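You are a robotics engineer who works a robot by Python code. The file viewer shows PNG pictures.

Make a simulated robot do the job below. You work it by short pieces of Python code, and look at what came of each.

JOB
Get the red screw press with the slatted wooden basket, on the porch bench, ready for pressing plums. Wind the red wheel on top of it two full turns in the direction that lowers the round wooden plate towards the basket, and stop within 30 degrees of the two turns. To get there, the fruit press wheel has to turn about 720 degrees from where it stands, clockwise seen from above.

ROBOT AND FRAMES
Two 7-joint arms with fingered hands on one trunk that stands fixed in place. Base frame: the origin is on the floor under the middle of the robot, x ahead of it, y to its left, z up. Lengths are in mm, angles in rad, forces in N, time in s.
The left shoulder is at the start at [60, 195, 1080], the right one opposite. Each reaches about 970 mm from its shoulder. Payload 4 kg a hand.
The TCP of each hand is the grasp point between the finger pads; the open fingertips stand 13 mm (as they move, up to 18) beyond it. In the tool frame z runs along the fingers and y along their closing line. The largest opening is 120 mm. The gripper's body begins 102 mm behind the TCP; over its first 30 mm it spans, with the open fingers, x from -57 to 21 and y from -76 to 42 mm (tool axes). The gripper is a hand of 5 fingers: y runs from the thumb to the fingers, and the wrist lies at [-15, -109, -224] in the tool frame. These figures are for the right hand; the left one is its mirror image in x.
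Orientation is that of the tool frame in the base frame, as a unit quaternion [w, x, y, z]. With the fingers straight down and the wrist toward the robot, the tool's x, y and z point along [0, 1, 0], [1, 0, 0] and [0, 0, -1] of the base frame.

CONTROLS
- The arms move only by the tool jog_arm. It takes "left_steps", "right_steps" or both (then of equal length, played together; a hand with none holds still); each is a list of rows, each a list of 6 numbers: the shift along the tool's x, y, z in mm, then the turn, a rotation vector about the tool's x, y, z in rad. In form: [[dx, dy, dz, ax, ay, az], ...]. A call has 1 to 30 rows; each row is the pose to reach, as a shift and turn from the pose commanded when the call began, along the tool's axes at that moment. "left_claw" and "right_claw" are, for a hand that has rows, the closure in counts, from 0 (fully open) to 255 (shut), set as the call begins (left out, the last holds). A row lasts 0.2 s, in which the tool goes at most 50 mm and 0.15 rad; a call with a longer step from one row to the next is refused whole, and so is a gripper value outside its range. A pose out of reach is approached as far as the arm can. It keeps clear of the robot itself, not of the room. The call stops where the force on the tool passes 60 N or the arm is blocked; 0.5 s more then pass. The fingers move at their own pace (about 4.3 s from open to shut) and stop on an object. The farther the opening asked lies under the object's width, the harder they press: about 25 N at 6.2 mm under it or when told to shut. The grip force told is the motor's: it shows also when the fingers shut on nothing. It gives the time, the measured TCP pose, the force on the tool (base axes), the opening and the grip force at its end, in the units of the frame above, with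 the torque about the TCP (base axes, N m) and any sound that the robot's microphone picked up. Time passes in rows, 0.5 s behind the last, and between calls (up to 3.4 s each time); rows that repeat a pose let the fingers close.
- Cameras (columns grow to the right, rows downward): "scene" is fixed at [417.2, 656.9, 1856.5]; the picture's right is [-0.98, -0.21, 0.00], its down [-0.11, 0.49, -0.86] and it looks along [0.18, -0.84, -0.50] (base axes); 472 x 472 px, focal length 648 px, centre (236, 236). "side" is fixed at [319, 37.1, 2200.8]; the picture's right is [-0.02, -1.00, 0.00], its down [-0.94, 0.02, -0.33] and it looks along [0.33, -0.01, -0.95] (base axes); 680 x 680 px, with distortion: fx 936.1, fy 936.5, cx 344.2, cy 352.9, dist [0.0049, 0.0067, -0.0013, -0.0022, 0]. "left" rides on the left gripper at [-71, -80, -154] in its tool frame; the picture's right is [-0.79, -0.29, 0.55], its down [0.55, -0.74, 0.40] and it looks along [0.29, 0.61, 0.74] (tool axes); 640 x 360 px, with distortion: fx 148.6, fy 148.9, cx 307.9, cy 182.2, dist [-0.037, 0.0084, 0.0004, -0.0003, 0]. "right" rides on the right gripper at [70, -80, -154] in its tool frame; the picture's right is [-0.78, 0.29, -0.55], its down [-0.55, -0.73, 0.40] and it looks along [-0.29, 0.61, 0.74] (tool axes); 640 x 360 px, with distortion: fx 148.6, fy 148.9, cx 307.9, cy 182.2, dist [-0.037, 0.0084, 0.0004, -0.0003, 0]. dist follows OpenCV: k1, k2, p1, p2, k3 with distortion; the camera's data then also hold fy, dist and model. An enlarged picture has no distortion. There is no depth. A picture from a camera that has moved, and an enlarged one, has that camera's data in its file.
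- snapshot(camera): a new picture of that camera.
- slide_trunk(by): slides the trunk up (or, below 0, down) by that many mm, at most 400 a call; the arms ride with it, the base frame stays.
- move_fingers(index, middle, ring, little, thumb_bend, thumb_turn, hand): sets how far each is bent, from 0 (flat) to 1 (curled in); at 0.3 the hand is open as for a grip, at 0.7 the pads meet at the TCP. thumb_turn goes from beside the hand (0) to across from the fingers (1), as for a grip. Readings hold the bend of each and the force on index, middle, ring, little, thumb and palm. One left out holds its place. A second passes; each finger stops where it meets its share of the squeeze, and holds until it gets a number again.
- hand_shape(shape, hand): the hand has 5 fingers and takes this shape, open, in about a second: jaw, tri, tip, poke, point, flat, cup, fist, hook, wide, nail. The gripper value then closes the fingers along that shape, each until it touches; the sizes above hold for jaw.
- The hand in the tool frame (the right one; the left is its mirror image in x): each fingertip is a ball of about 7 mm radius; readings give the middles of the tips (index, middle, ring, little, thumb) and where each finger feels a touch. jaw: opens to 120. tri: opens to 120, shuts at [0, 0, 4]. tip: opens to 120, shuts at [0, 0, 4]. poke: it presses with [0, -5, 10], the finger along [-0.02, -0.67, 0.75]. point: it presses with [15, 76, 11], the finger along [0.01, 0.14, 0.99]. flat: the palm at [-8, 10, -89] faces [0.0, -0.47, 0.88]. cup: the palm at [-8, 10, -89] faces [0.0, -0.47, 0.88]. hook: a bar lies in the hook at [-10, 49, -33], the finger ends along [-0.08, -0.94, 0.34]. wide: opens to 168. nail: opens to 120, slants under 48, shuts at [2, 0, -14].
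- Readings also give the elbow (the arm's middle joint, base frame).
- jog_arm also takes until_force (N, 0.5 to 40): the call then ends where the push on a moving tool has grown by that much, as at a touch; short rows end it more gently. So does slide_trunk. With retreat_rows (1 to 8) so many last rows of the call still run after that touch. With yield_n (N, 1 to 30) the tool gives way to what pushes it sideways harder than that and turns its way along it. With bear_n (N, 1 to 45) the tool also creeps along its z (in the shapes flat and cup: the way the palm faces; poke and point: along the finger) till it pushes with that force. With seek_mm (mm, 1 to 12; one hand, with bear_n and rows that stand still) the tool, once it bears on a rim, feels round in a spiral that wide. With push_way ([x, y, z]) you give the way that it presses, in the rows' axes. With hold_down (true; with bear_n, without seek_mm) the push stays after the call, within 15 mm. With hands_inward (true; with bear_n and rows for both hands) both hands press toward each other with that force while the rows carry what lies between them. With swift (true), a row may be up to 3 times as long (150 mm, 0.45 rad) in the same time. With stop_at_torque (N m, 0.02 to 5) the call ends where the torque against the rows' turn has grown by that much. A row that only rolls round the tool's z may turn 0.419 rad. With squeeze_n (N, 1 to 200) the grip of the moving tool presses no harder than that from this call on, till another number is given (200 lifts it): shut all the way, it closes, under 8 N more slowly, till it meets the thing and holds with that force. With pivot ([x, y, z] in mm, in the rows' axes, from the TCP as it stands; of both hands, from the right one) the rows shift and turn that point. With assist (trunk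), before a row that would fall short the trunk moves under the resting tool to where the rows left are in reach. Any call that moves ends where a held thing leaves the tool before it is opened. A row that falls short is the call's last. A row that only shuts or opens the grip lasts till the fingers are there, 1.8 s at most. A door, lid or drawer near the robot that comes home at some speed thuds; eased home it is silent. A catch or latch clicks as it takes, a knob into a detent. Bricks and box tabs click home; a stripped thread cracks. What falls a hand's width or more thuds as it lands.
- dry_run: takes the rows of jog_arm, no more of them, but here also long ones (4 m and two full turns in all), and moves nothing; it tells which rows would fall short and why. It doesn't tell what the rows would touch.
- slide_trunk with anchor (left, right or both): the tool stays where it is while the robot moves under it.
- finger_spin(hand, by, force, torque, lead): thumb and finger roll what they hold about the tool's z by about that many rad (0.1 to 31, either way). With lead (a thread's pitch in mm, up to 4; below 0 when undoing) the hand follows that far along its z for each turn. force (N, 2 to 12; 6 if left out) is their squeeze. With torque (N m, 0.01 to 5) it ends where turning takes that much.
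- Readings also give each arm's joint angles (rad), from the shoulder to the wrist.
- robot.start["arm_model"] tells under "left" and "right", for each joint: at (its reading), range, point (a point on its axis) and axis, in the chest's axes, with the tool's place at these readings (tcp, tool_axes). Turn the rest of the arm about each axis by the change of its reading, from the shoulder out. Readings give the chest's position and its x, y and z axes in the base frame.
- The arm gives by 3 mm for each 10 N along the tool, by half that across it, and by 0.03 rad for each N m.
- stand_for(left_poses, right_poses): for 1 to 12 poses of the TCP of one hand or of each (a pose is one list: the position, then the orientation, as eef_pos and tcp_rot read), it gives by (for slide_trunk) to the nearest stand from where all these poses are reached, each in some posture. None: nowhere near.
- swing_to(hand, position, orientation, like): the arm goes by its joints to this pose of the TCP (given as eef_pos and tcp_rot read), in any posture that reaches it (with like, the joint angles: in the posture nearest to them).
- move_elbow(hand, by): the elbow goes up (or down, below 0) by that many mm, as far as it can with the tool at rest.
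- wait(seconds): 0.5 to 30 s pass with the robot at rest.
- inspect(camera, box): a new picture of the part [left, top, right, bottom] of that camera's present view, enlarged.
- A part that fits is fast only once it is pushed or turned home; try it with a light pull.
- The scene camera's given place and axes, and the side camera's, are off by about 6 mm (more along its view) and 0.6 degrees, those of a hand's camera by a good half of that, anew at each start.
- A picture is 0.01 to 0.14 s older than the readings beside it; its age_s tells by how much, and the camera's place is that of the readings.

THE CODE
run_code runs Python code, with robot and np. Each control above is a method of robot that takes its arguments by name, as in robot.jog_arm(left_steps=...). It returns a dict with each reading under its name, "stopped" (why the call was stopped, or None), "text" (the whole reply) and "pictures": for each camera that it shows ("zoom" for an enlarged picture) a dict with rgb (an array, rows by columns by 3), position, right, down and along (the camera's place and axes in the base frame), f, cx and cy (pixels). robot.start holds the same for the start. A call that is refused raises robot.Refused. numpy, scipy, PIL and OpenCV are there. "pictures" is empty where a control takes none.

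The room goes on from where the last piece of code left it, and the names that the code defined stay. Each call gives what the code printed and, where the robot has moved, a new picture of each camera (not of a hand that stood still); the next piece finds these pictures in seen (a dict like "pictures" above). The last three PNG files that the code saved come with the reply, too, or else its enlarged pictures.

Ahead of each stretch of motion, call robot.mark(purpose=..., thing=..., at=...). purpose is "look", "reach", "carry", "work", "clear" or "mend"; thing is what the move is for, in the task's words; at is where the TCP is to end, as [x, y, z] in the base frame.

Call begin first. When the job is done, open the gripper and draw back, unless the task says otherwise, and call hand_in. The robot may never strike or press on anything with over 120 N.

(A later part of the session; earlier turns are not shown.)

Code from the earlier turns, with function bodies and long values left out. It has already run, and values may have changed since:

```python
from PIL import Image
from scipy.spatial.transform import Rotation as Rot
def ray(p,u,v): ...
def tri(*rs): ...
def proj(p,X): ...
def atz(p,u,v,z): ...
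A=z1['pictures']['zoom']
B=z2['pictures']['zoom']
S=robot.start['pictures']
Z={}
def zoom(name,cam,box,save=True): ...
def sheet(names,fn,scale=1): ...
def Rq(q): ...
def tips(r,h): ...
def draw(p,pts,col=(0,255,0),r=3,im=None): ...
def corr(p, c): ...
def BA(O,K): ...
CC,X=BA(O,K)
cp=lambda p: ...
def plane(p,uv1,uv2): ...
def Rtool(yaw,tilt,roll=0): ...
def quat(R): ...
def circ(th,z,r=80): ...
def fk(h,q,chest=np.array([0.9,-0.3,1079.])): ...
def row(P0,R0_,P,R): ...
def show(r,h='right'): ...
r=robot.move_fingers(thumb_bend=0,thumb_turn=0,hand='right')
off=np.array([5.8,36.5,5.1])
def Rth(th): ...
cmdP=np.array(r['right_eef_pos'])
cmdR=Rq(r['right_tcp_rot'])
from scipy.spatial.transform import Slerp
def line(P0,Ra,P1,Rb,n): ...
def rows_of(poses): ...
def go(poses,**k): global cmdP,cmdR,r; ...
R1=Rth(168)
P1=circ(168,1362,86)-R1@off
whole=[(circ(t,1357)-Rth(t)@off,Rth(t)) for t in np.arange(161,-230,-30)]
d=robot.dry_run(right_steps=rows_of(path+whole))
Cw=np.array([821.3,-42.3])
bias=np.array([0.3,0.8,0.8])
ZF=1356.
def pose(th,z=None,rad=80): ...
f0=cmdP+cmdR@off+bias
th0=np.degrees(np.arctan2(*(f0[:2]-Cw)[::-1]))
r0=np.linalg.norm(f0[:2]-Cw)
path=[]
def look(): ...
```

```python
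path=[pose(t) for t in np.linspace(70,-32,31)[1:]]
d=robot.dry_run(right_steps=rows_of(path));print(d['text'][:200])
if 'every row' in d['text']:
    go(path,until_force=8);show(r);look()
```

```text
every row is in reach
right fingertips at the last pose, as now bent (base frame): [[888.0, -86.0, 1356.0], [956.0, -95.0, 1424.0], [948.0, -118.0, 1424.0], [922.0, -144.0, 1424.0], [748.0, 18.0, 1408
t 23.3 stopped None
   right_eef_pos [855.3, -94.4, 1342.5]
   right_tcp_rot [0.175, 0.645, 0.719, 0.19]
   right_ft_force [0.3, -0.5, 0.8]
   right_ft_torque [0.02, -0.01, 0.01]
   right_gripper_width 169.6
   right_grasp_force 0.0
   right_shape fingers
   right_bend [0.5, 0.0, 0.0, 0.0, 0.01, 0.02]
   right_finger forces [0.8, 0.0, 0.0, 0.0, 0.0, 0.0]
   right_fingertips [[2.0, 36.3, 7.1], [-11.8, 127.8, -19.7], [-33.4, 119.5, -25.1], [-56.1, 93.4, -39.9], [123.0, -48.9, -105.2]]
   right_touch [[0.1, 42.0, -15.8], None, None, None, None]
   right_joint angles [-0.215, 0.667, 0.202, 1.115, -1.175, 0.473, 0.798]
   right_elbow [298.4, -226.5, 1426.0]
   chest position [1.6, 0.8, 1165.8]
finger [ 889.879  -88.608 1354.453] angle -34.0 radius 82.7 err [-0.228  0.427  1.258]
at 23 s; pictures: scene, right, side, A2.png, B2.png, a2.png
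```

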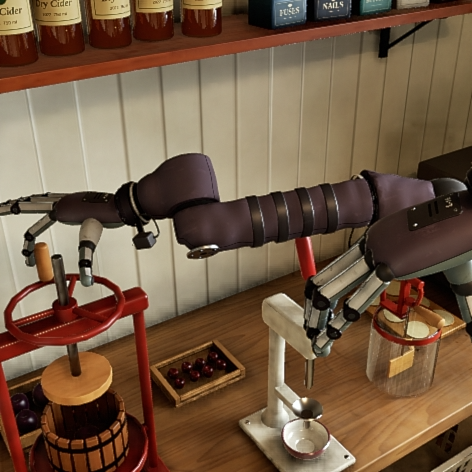

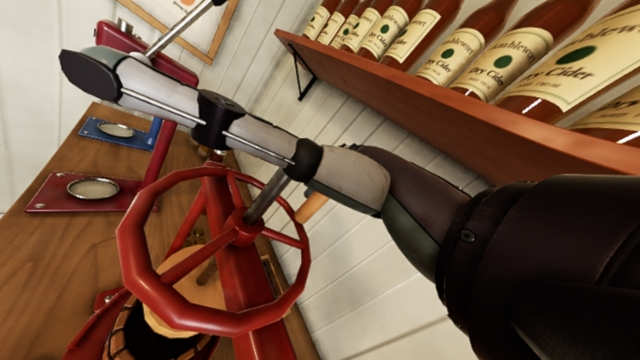

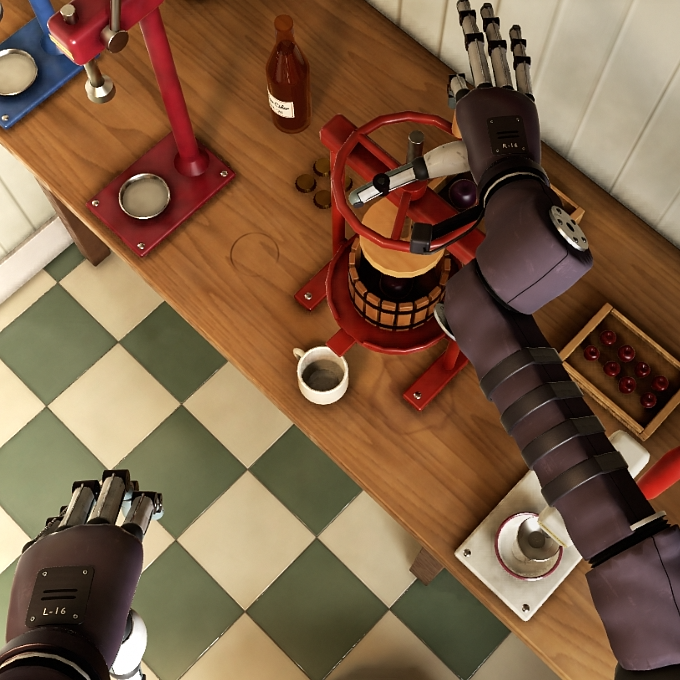

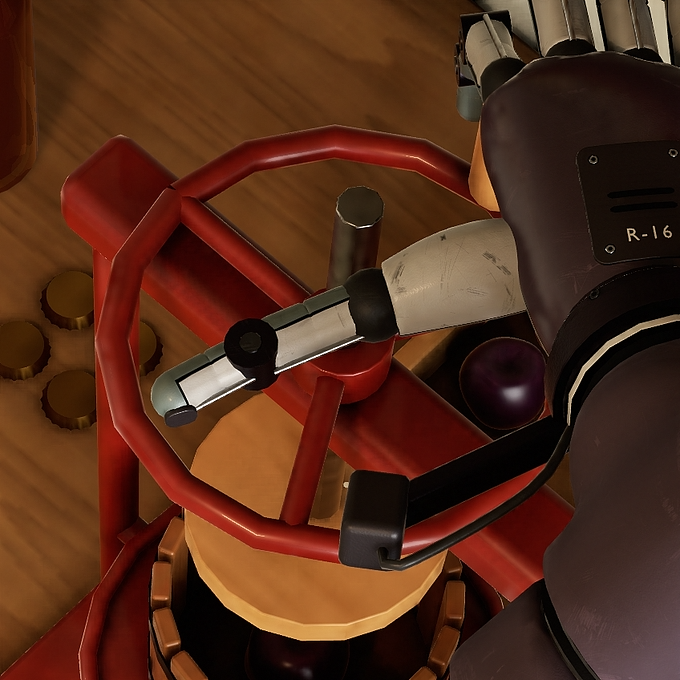

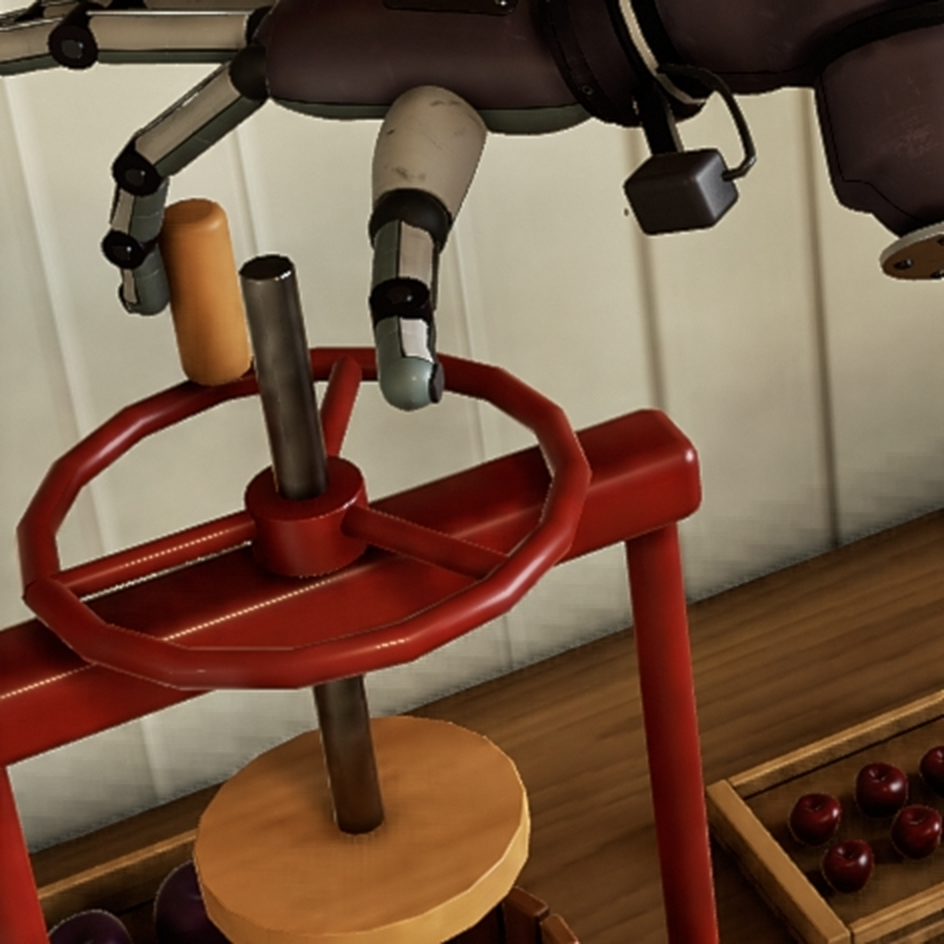

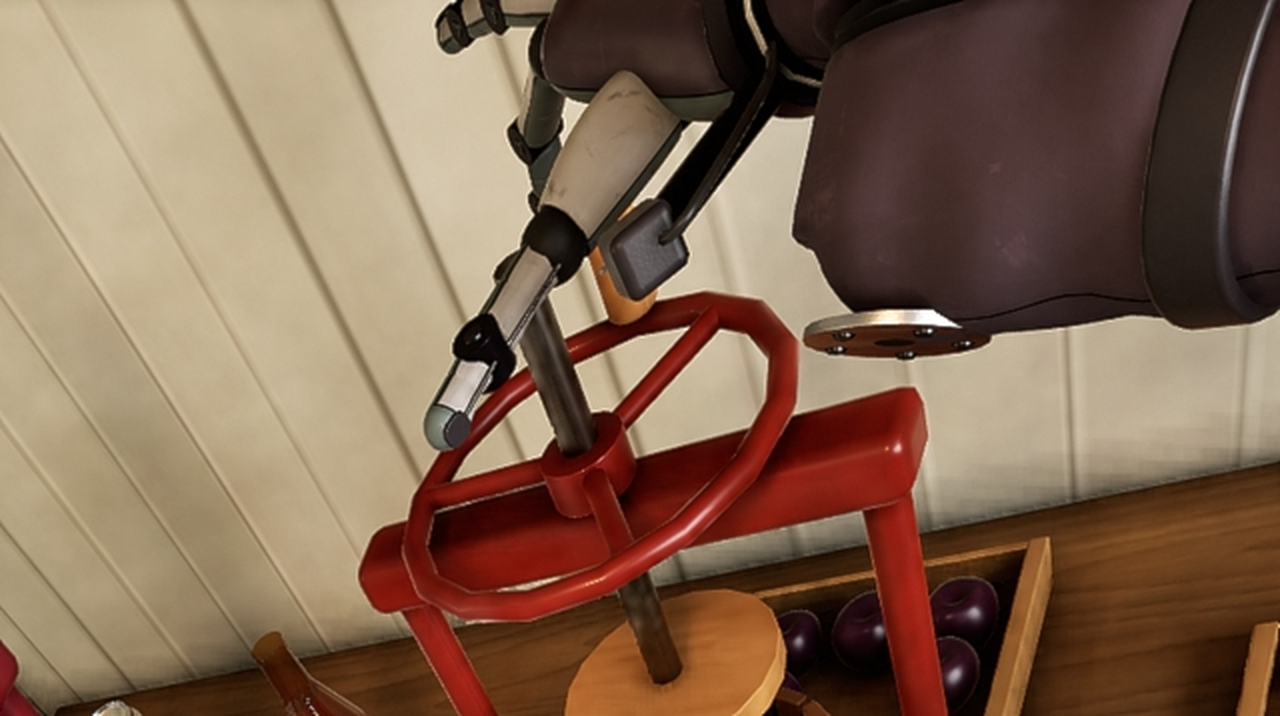

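```python
def ramp(a,b,n=30,k=3):
    w=np.ones(n);w[:k]=np.arange(1,k+1)/(k+1);w[-k:]=w[:k][::-1];return a+(b-a)*np.cumsum(w)/w.sum()
path=[pose(t) for t in ramp(-32,-250)]
d=robot.dry_run(right_steps=rows_of(path));print(d['text'][:200])
if 'every row' in d['text']:
    go(path);show(r);look()
```

```text
every row is in reach
right fingertips at the last pose, as now bent (base frame): [[794.0, 29.0, 1354.0], [856.0, 22.0, 1428.0], [848.0, -1.0, 1427.0], [822.0, -27.0, 1426.0], [650.0, 135.0, 1399.0]]
t 29.9 stopped None
   right_eef_pos [761.0, 23.8, 1338.8]
   right_tcp_rot [0.198, 0.64, 0.71, 0.219]
   right_ft_force [-1.3, -0.3, 0.8]
   right_ft_torque [-0.02, 0.01, -0.02]
   right_gripper_width 168.6
   right_grasp_force 0.0
   right_shape fingers
   right_bend [0.52, 0.0, 0.0, 0.0, 0.01, 0.02]
   right_finger forces [0.9, 0.0, 0.0, 0.0, 0.0, 0.1]
   right_fingertips [[2.7, 32.2, 7.2], [-11.8, 127.8, -19.7], [-33.4, 119.5, -25.1], [-56.1, 93.4, -39.9], [123.0, -48.9, -105.2]]
   right_touch [[5.5, 40.4, 7.9], None, None, None, None]
   right_joint angles [-0.401, 0.485, 0.115, 1.578, -1.798, 0.527, 1.595]
   right_elbow [237.8, -222.3, 1471.2]
   chest position [1.3, 1.0, 1165.7]
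finger [ 791.209   29.658 1351.01 ] angle 112.7 radius 78.0 err [-0.372  0.948 -0.1  ]
at 30 s; pictures: scene, right, side, A2.png, B2.png, a2.png
```

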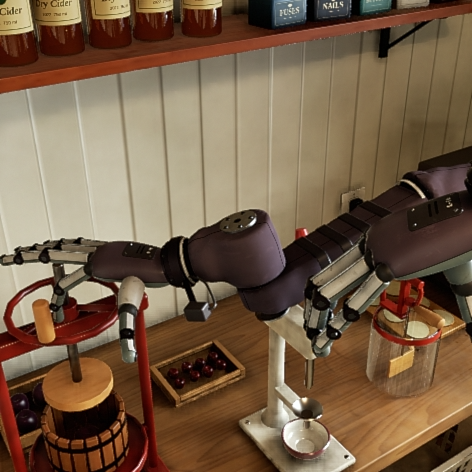

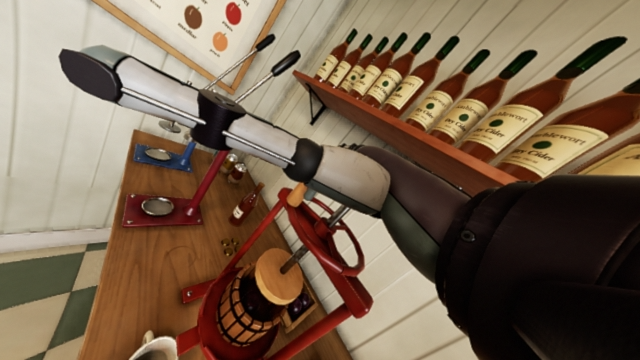

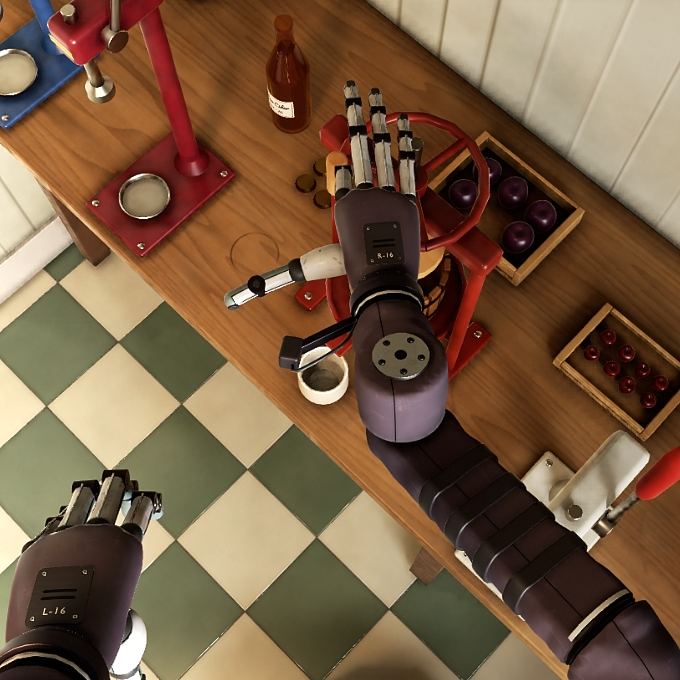

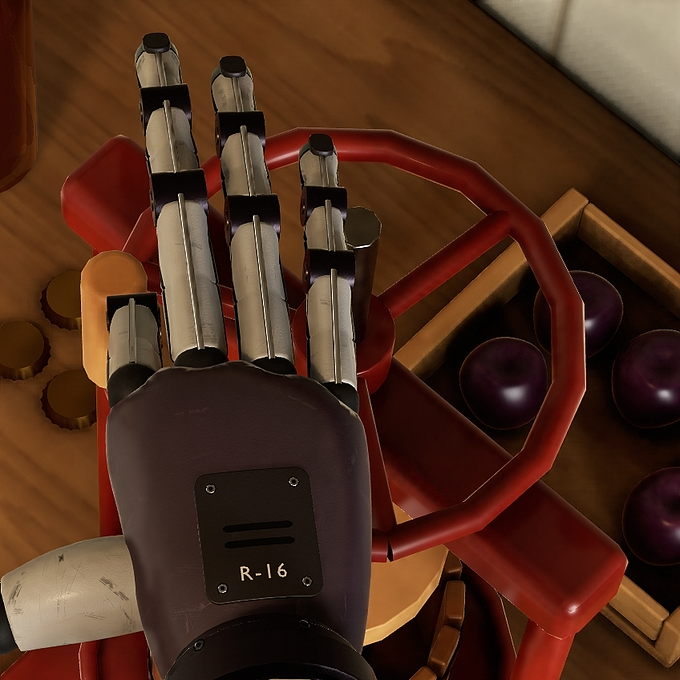

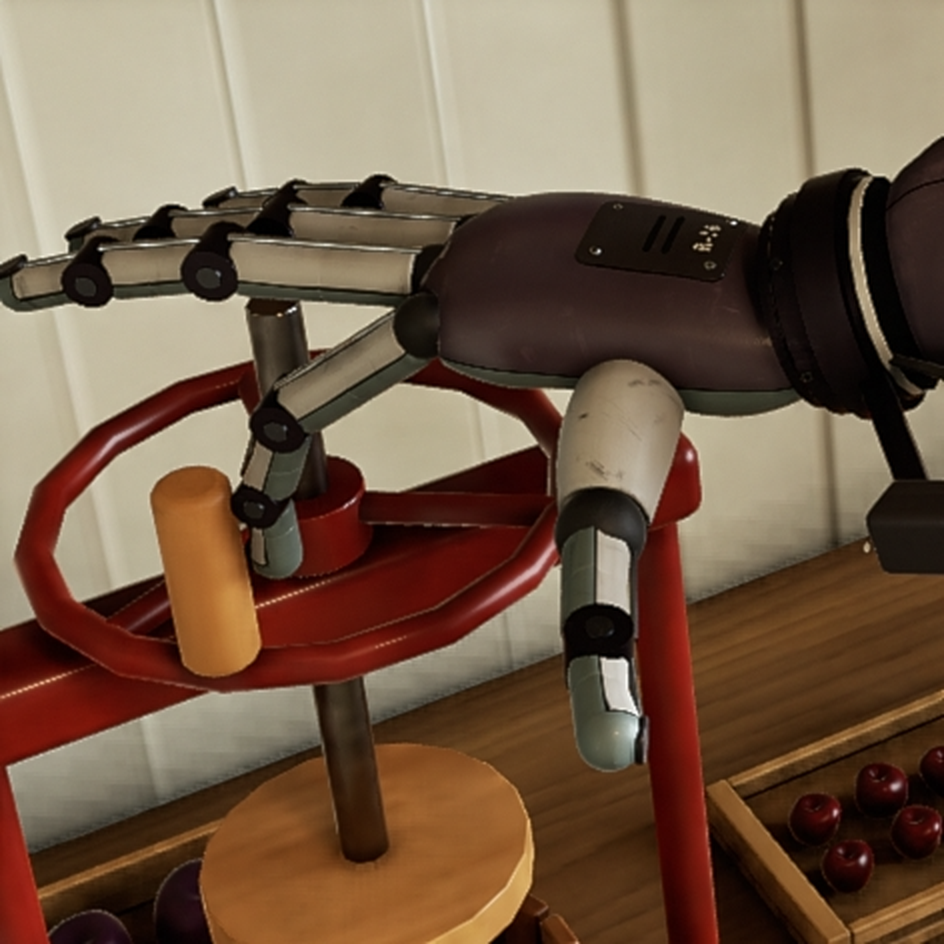

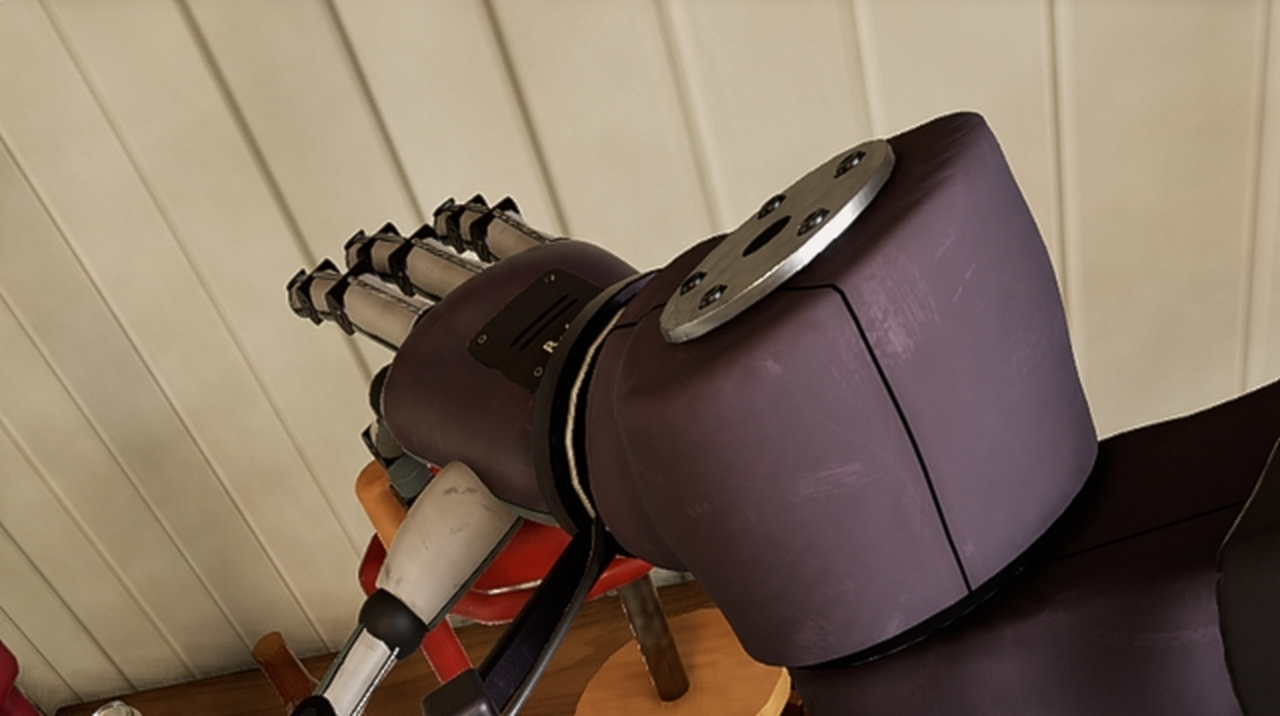

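```python
h=atz(cp(Z['A2']),113,277,1379);print('handle angle',np.degrees(np.arctan2(h[1]+41.8,h[0]-823.1)))
off0=off.copy();off1=np.array([3.2,34.2,7.]);path=[]
for i,t in enumerate(ramp(-250,-571.5)):
    off=off0+(off1-off0)*min(1,(i+1)/5);path.append(pose(t,1356-2*min(1,(i+1)/5)))
d=robot.dry_run(right_steps=rows_of(path));print(d['text'][:200])
if 'every row' in d['text']:
    go(path);show(r);look()
    zoom('A3','side',[310,90,510,290])
```

```text
handle angle 99.14496949439865
every row is in reach
right fingertips at the last pose, as now bent (base frame): [[751.0, -2.0, 1352.0], [812.0, -9.0, 1432.0], [804.0, -32.0, 1430.0], [778.0, -58.0, 1427.0], [608.0, 104.0, 1394.0]
t 36.3 stopped None
   right_eef_pos [721.9, -9.3, 1338.2]
   right_tcp_rot [0.211, 0.637, 0.704, 0.234]
   right_ft_force [-0.9, -2.0, -1.1]
   right_ft_torque [0.03, -0.02, -0.04]
   right_gripper_width 169.1
   right_grasp_force 0.4
   right_shape fingers
   right_bend [0.51, 0.0, 0.0, 0.0, 0.0, 0.02]
   right_finger forces [0.9, 0.0, 0.0, 0.1, 0.1, 0.0]
   right_fingertips [[2.1, 32.8, 6.6], [-11.8, 127.8, -19.7], [-33.4, 119.5, -25.1], [-56.1, 93.4, -39.9], [123.0, -48.9, -105.2]]
   right_touch [[9.0, 48.9, -8.0], None, None, None, None]
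   right_joint angles [-0.246, 0.339, 0.239, 1.794, -2.028, 0.538, 1.794]
   right_elbow [205.2, -265.7, 1483.2]
   chest position [1.1, 0.7, 1166.0]
finger [ 751.778   -4.201 1352.523] angle 151.3 radius 79.3 err [ 0.177 -1.517 -0.109]
at 36 s; pictures: scene, right, side, B2.png, a2.png, A3.png
```

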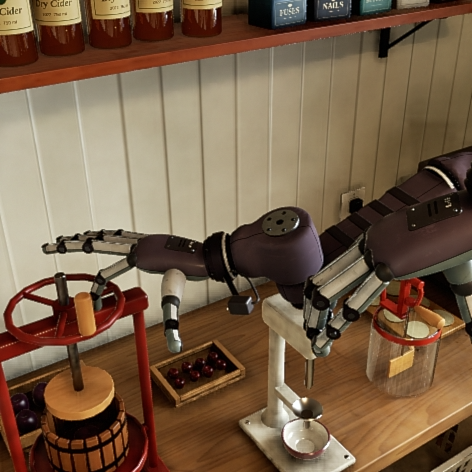

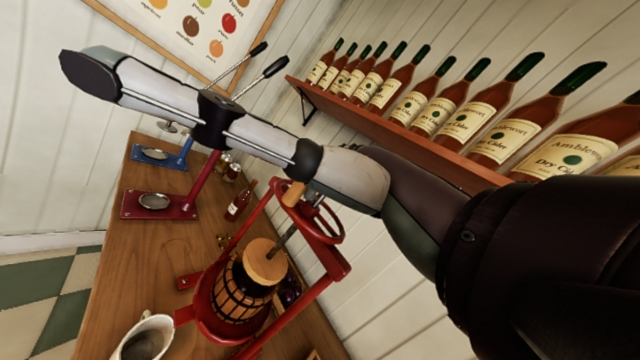

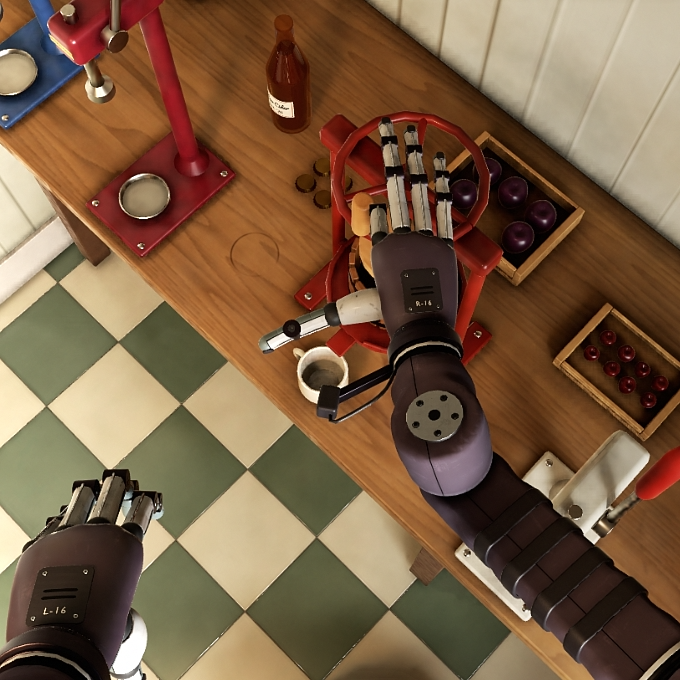

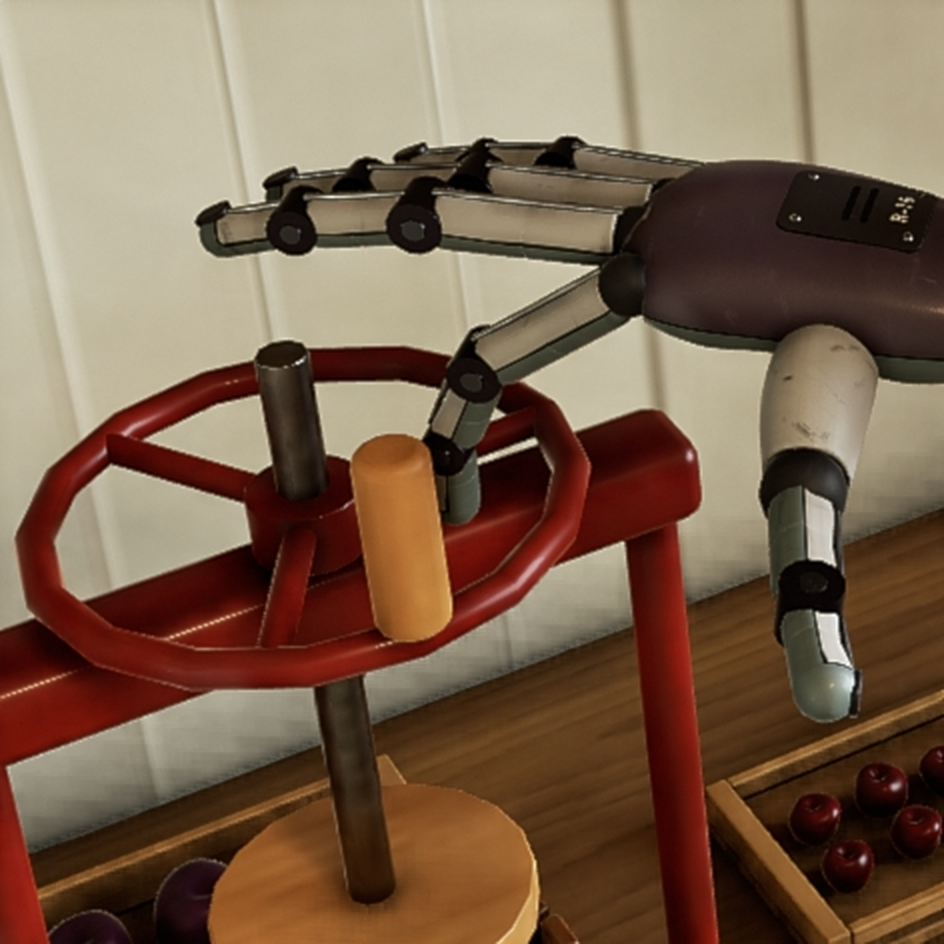

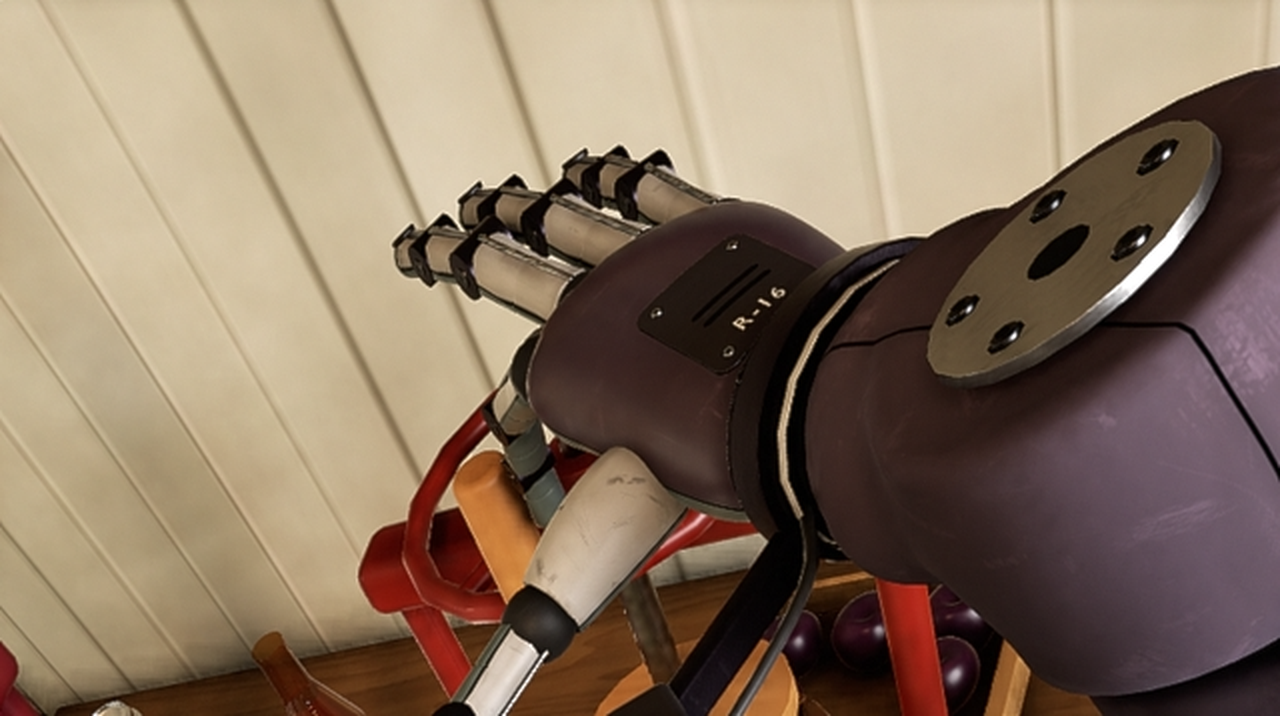

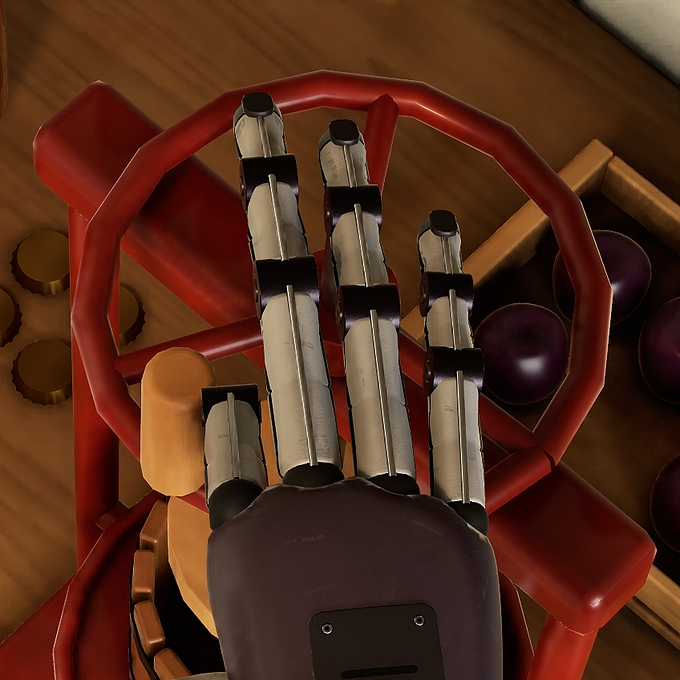

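```python
Pe=np.array([550.,-65,1430]);path=line(cmdP,cmdR,Pe,Rtool(6,28),11)
d=robot.dry_run(right_steps=rows_of(path));print(d['text'][:200])
if 'every row' in d['text']:
    robot.mark(purpose='clear',thing='red wheel of the fruit press',at=[float(v) for v in Pe])
    go(path);show(r)
    zoom('A3','side',[310,90,510,290]);zoom('B3','scene',[0,230,170,400])
    now=robot.snapshot(camera='scene')['pictures']['scene']['rgb']
    Image.fromarray(np.hstack([S['scene']['rgb'],now])).resize((1416,708),Image.LANCZOS).save('cmp.png')
```

```text
every row is in reach
right fingertips at the last pose, as now bent (base frame): [[581.0, -59.0, 1440.0], [654.0, -65.0, 1508.0], [646.0, -88.0, 1508.0], [619.0, -113.0, 1510.0], [445.0, 48.0, 1500.
t 39.5 stopped None
   right_eef_pos [549.1, -65.1, 1431.2]
   right_tcp_rot [0.164, 0.648, 0.722, 0.18]
   right_ft_force [-0.6, -0.1, 0.1]
   right_ft_torque [0.01, 0.0, 0.03]
   right_gripper_width 169.0
   right_grasp_force 0.1
   right_shape fingers
   right_bend [0.51, 0.0, 0.0, 0.0, 0.01, 0.02]
   right_finger forces [0.1, 0.1, 0.0, 0.0, 0.0, 0.1]
   right_fingertips [[2.1, 32.8, 6.6], [-11.8, 127.8, -19.7], [-33.4, 119.5, -25.1], [-56.1, 93.4, -39.9], [123.0, -48.9, -105.2]]
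   right_joint angles [-0.365, -0.108, 0.342, 1.946, -1.175, 0.723, 1.098]
   right_elbow [53.8, -305.0, 1504.1]
   chest position [0.7, -0.2, 1166.3]
at 40 s; pictures: scene, right, side, A3.png, B3.png, cmp.png
```

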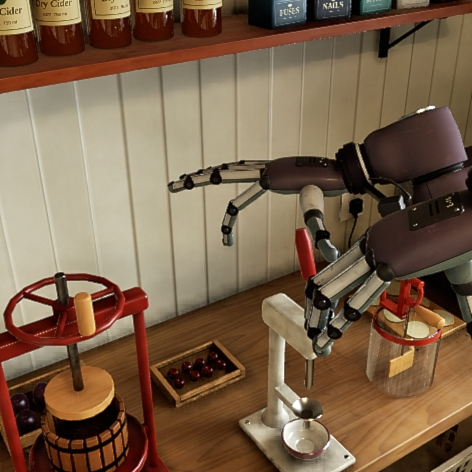

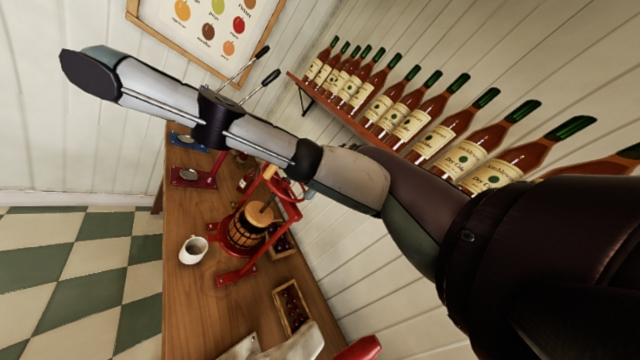

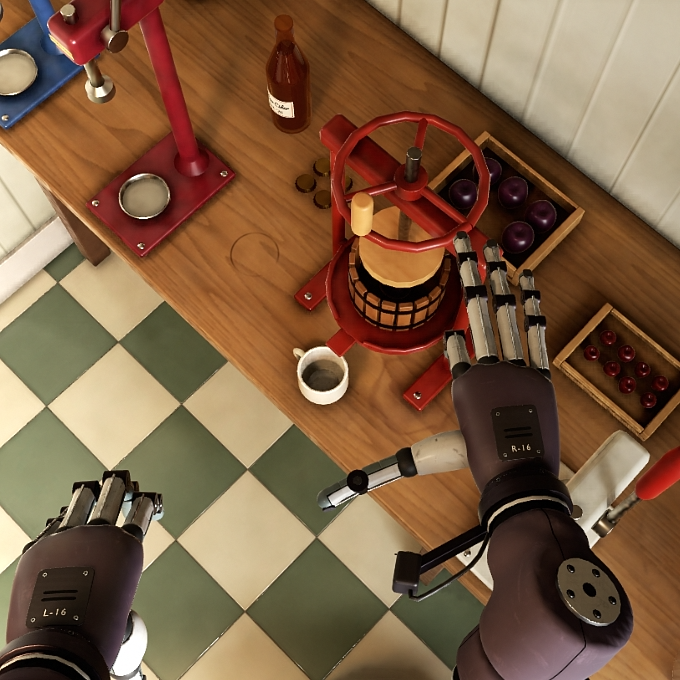

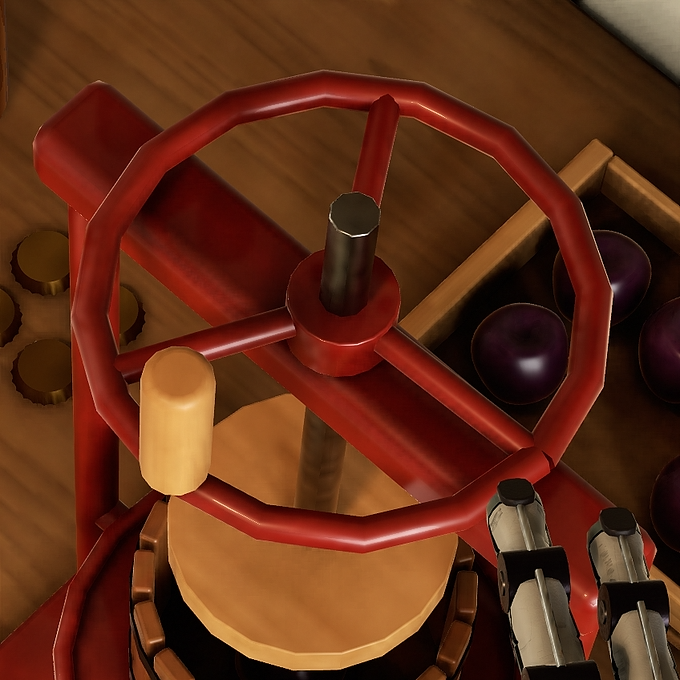

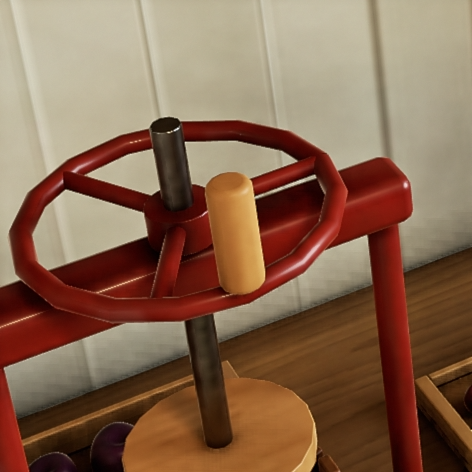

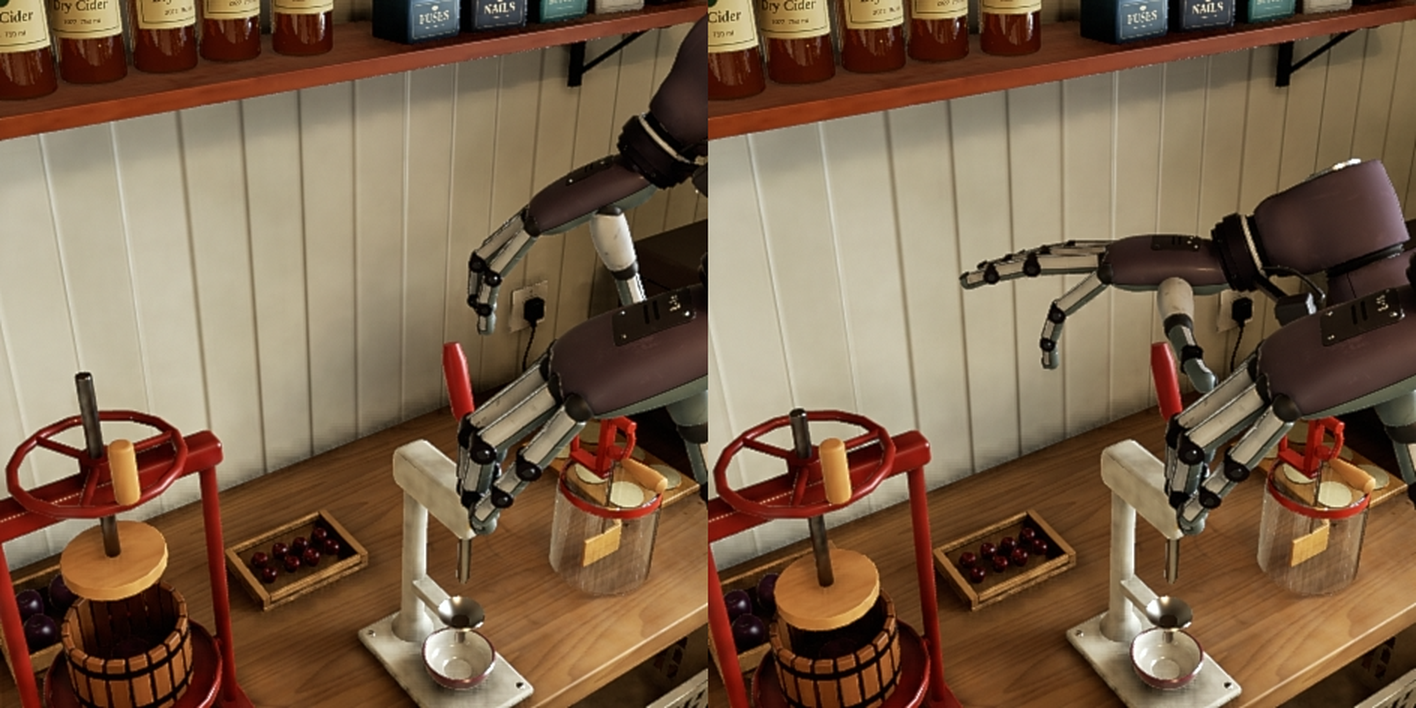

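```python
ang=lambda p,u,v:(lambda h:np.degrees(np.arctan2(h[1]+41.8,h[0]-823.1)))(atz(cp(p),u,v,1379))
print('turned',720-(ang(Z['A3'],178,373)-ang(A,170,366)))
zz=lambda a_,b_:tri(ray(cp(a_[0]),*a_[1:]),ray(cp(b_[0]),*b_[1:]))[0][2]
z0=zz((A,364,141),(B,154,57))
print('drop',z0-zz((Z['A3'],354,215),(Z['B3'],165,125)),'drop at half a turn',z0-zz((Z['A2'],360,206),(Z['B2'],133.5,133.5)))
```

```text
turned 717.6533583592866
drop 39.89633170958564 drop at half a turn 9.710003630461415
at 40 s; pictures: none, as the robot has not moved
```

Request:
hand_in()

```text
Handed in.
```

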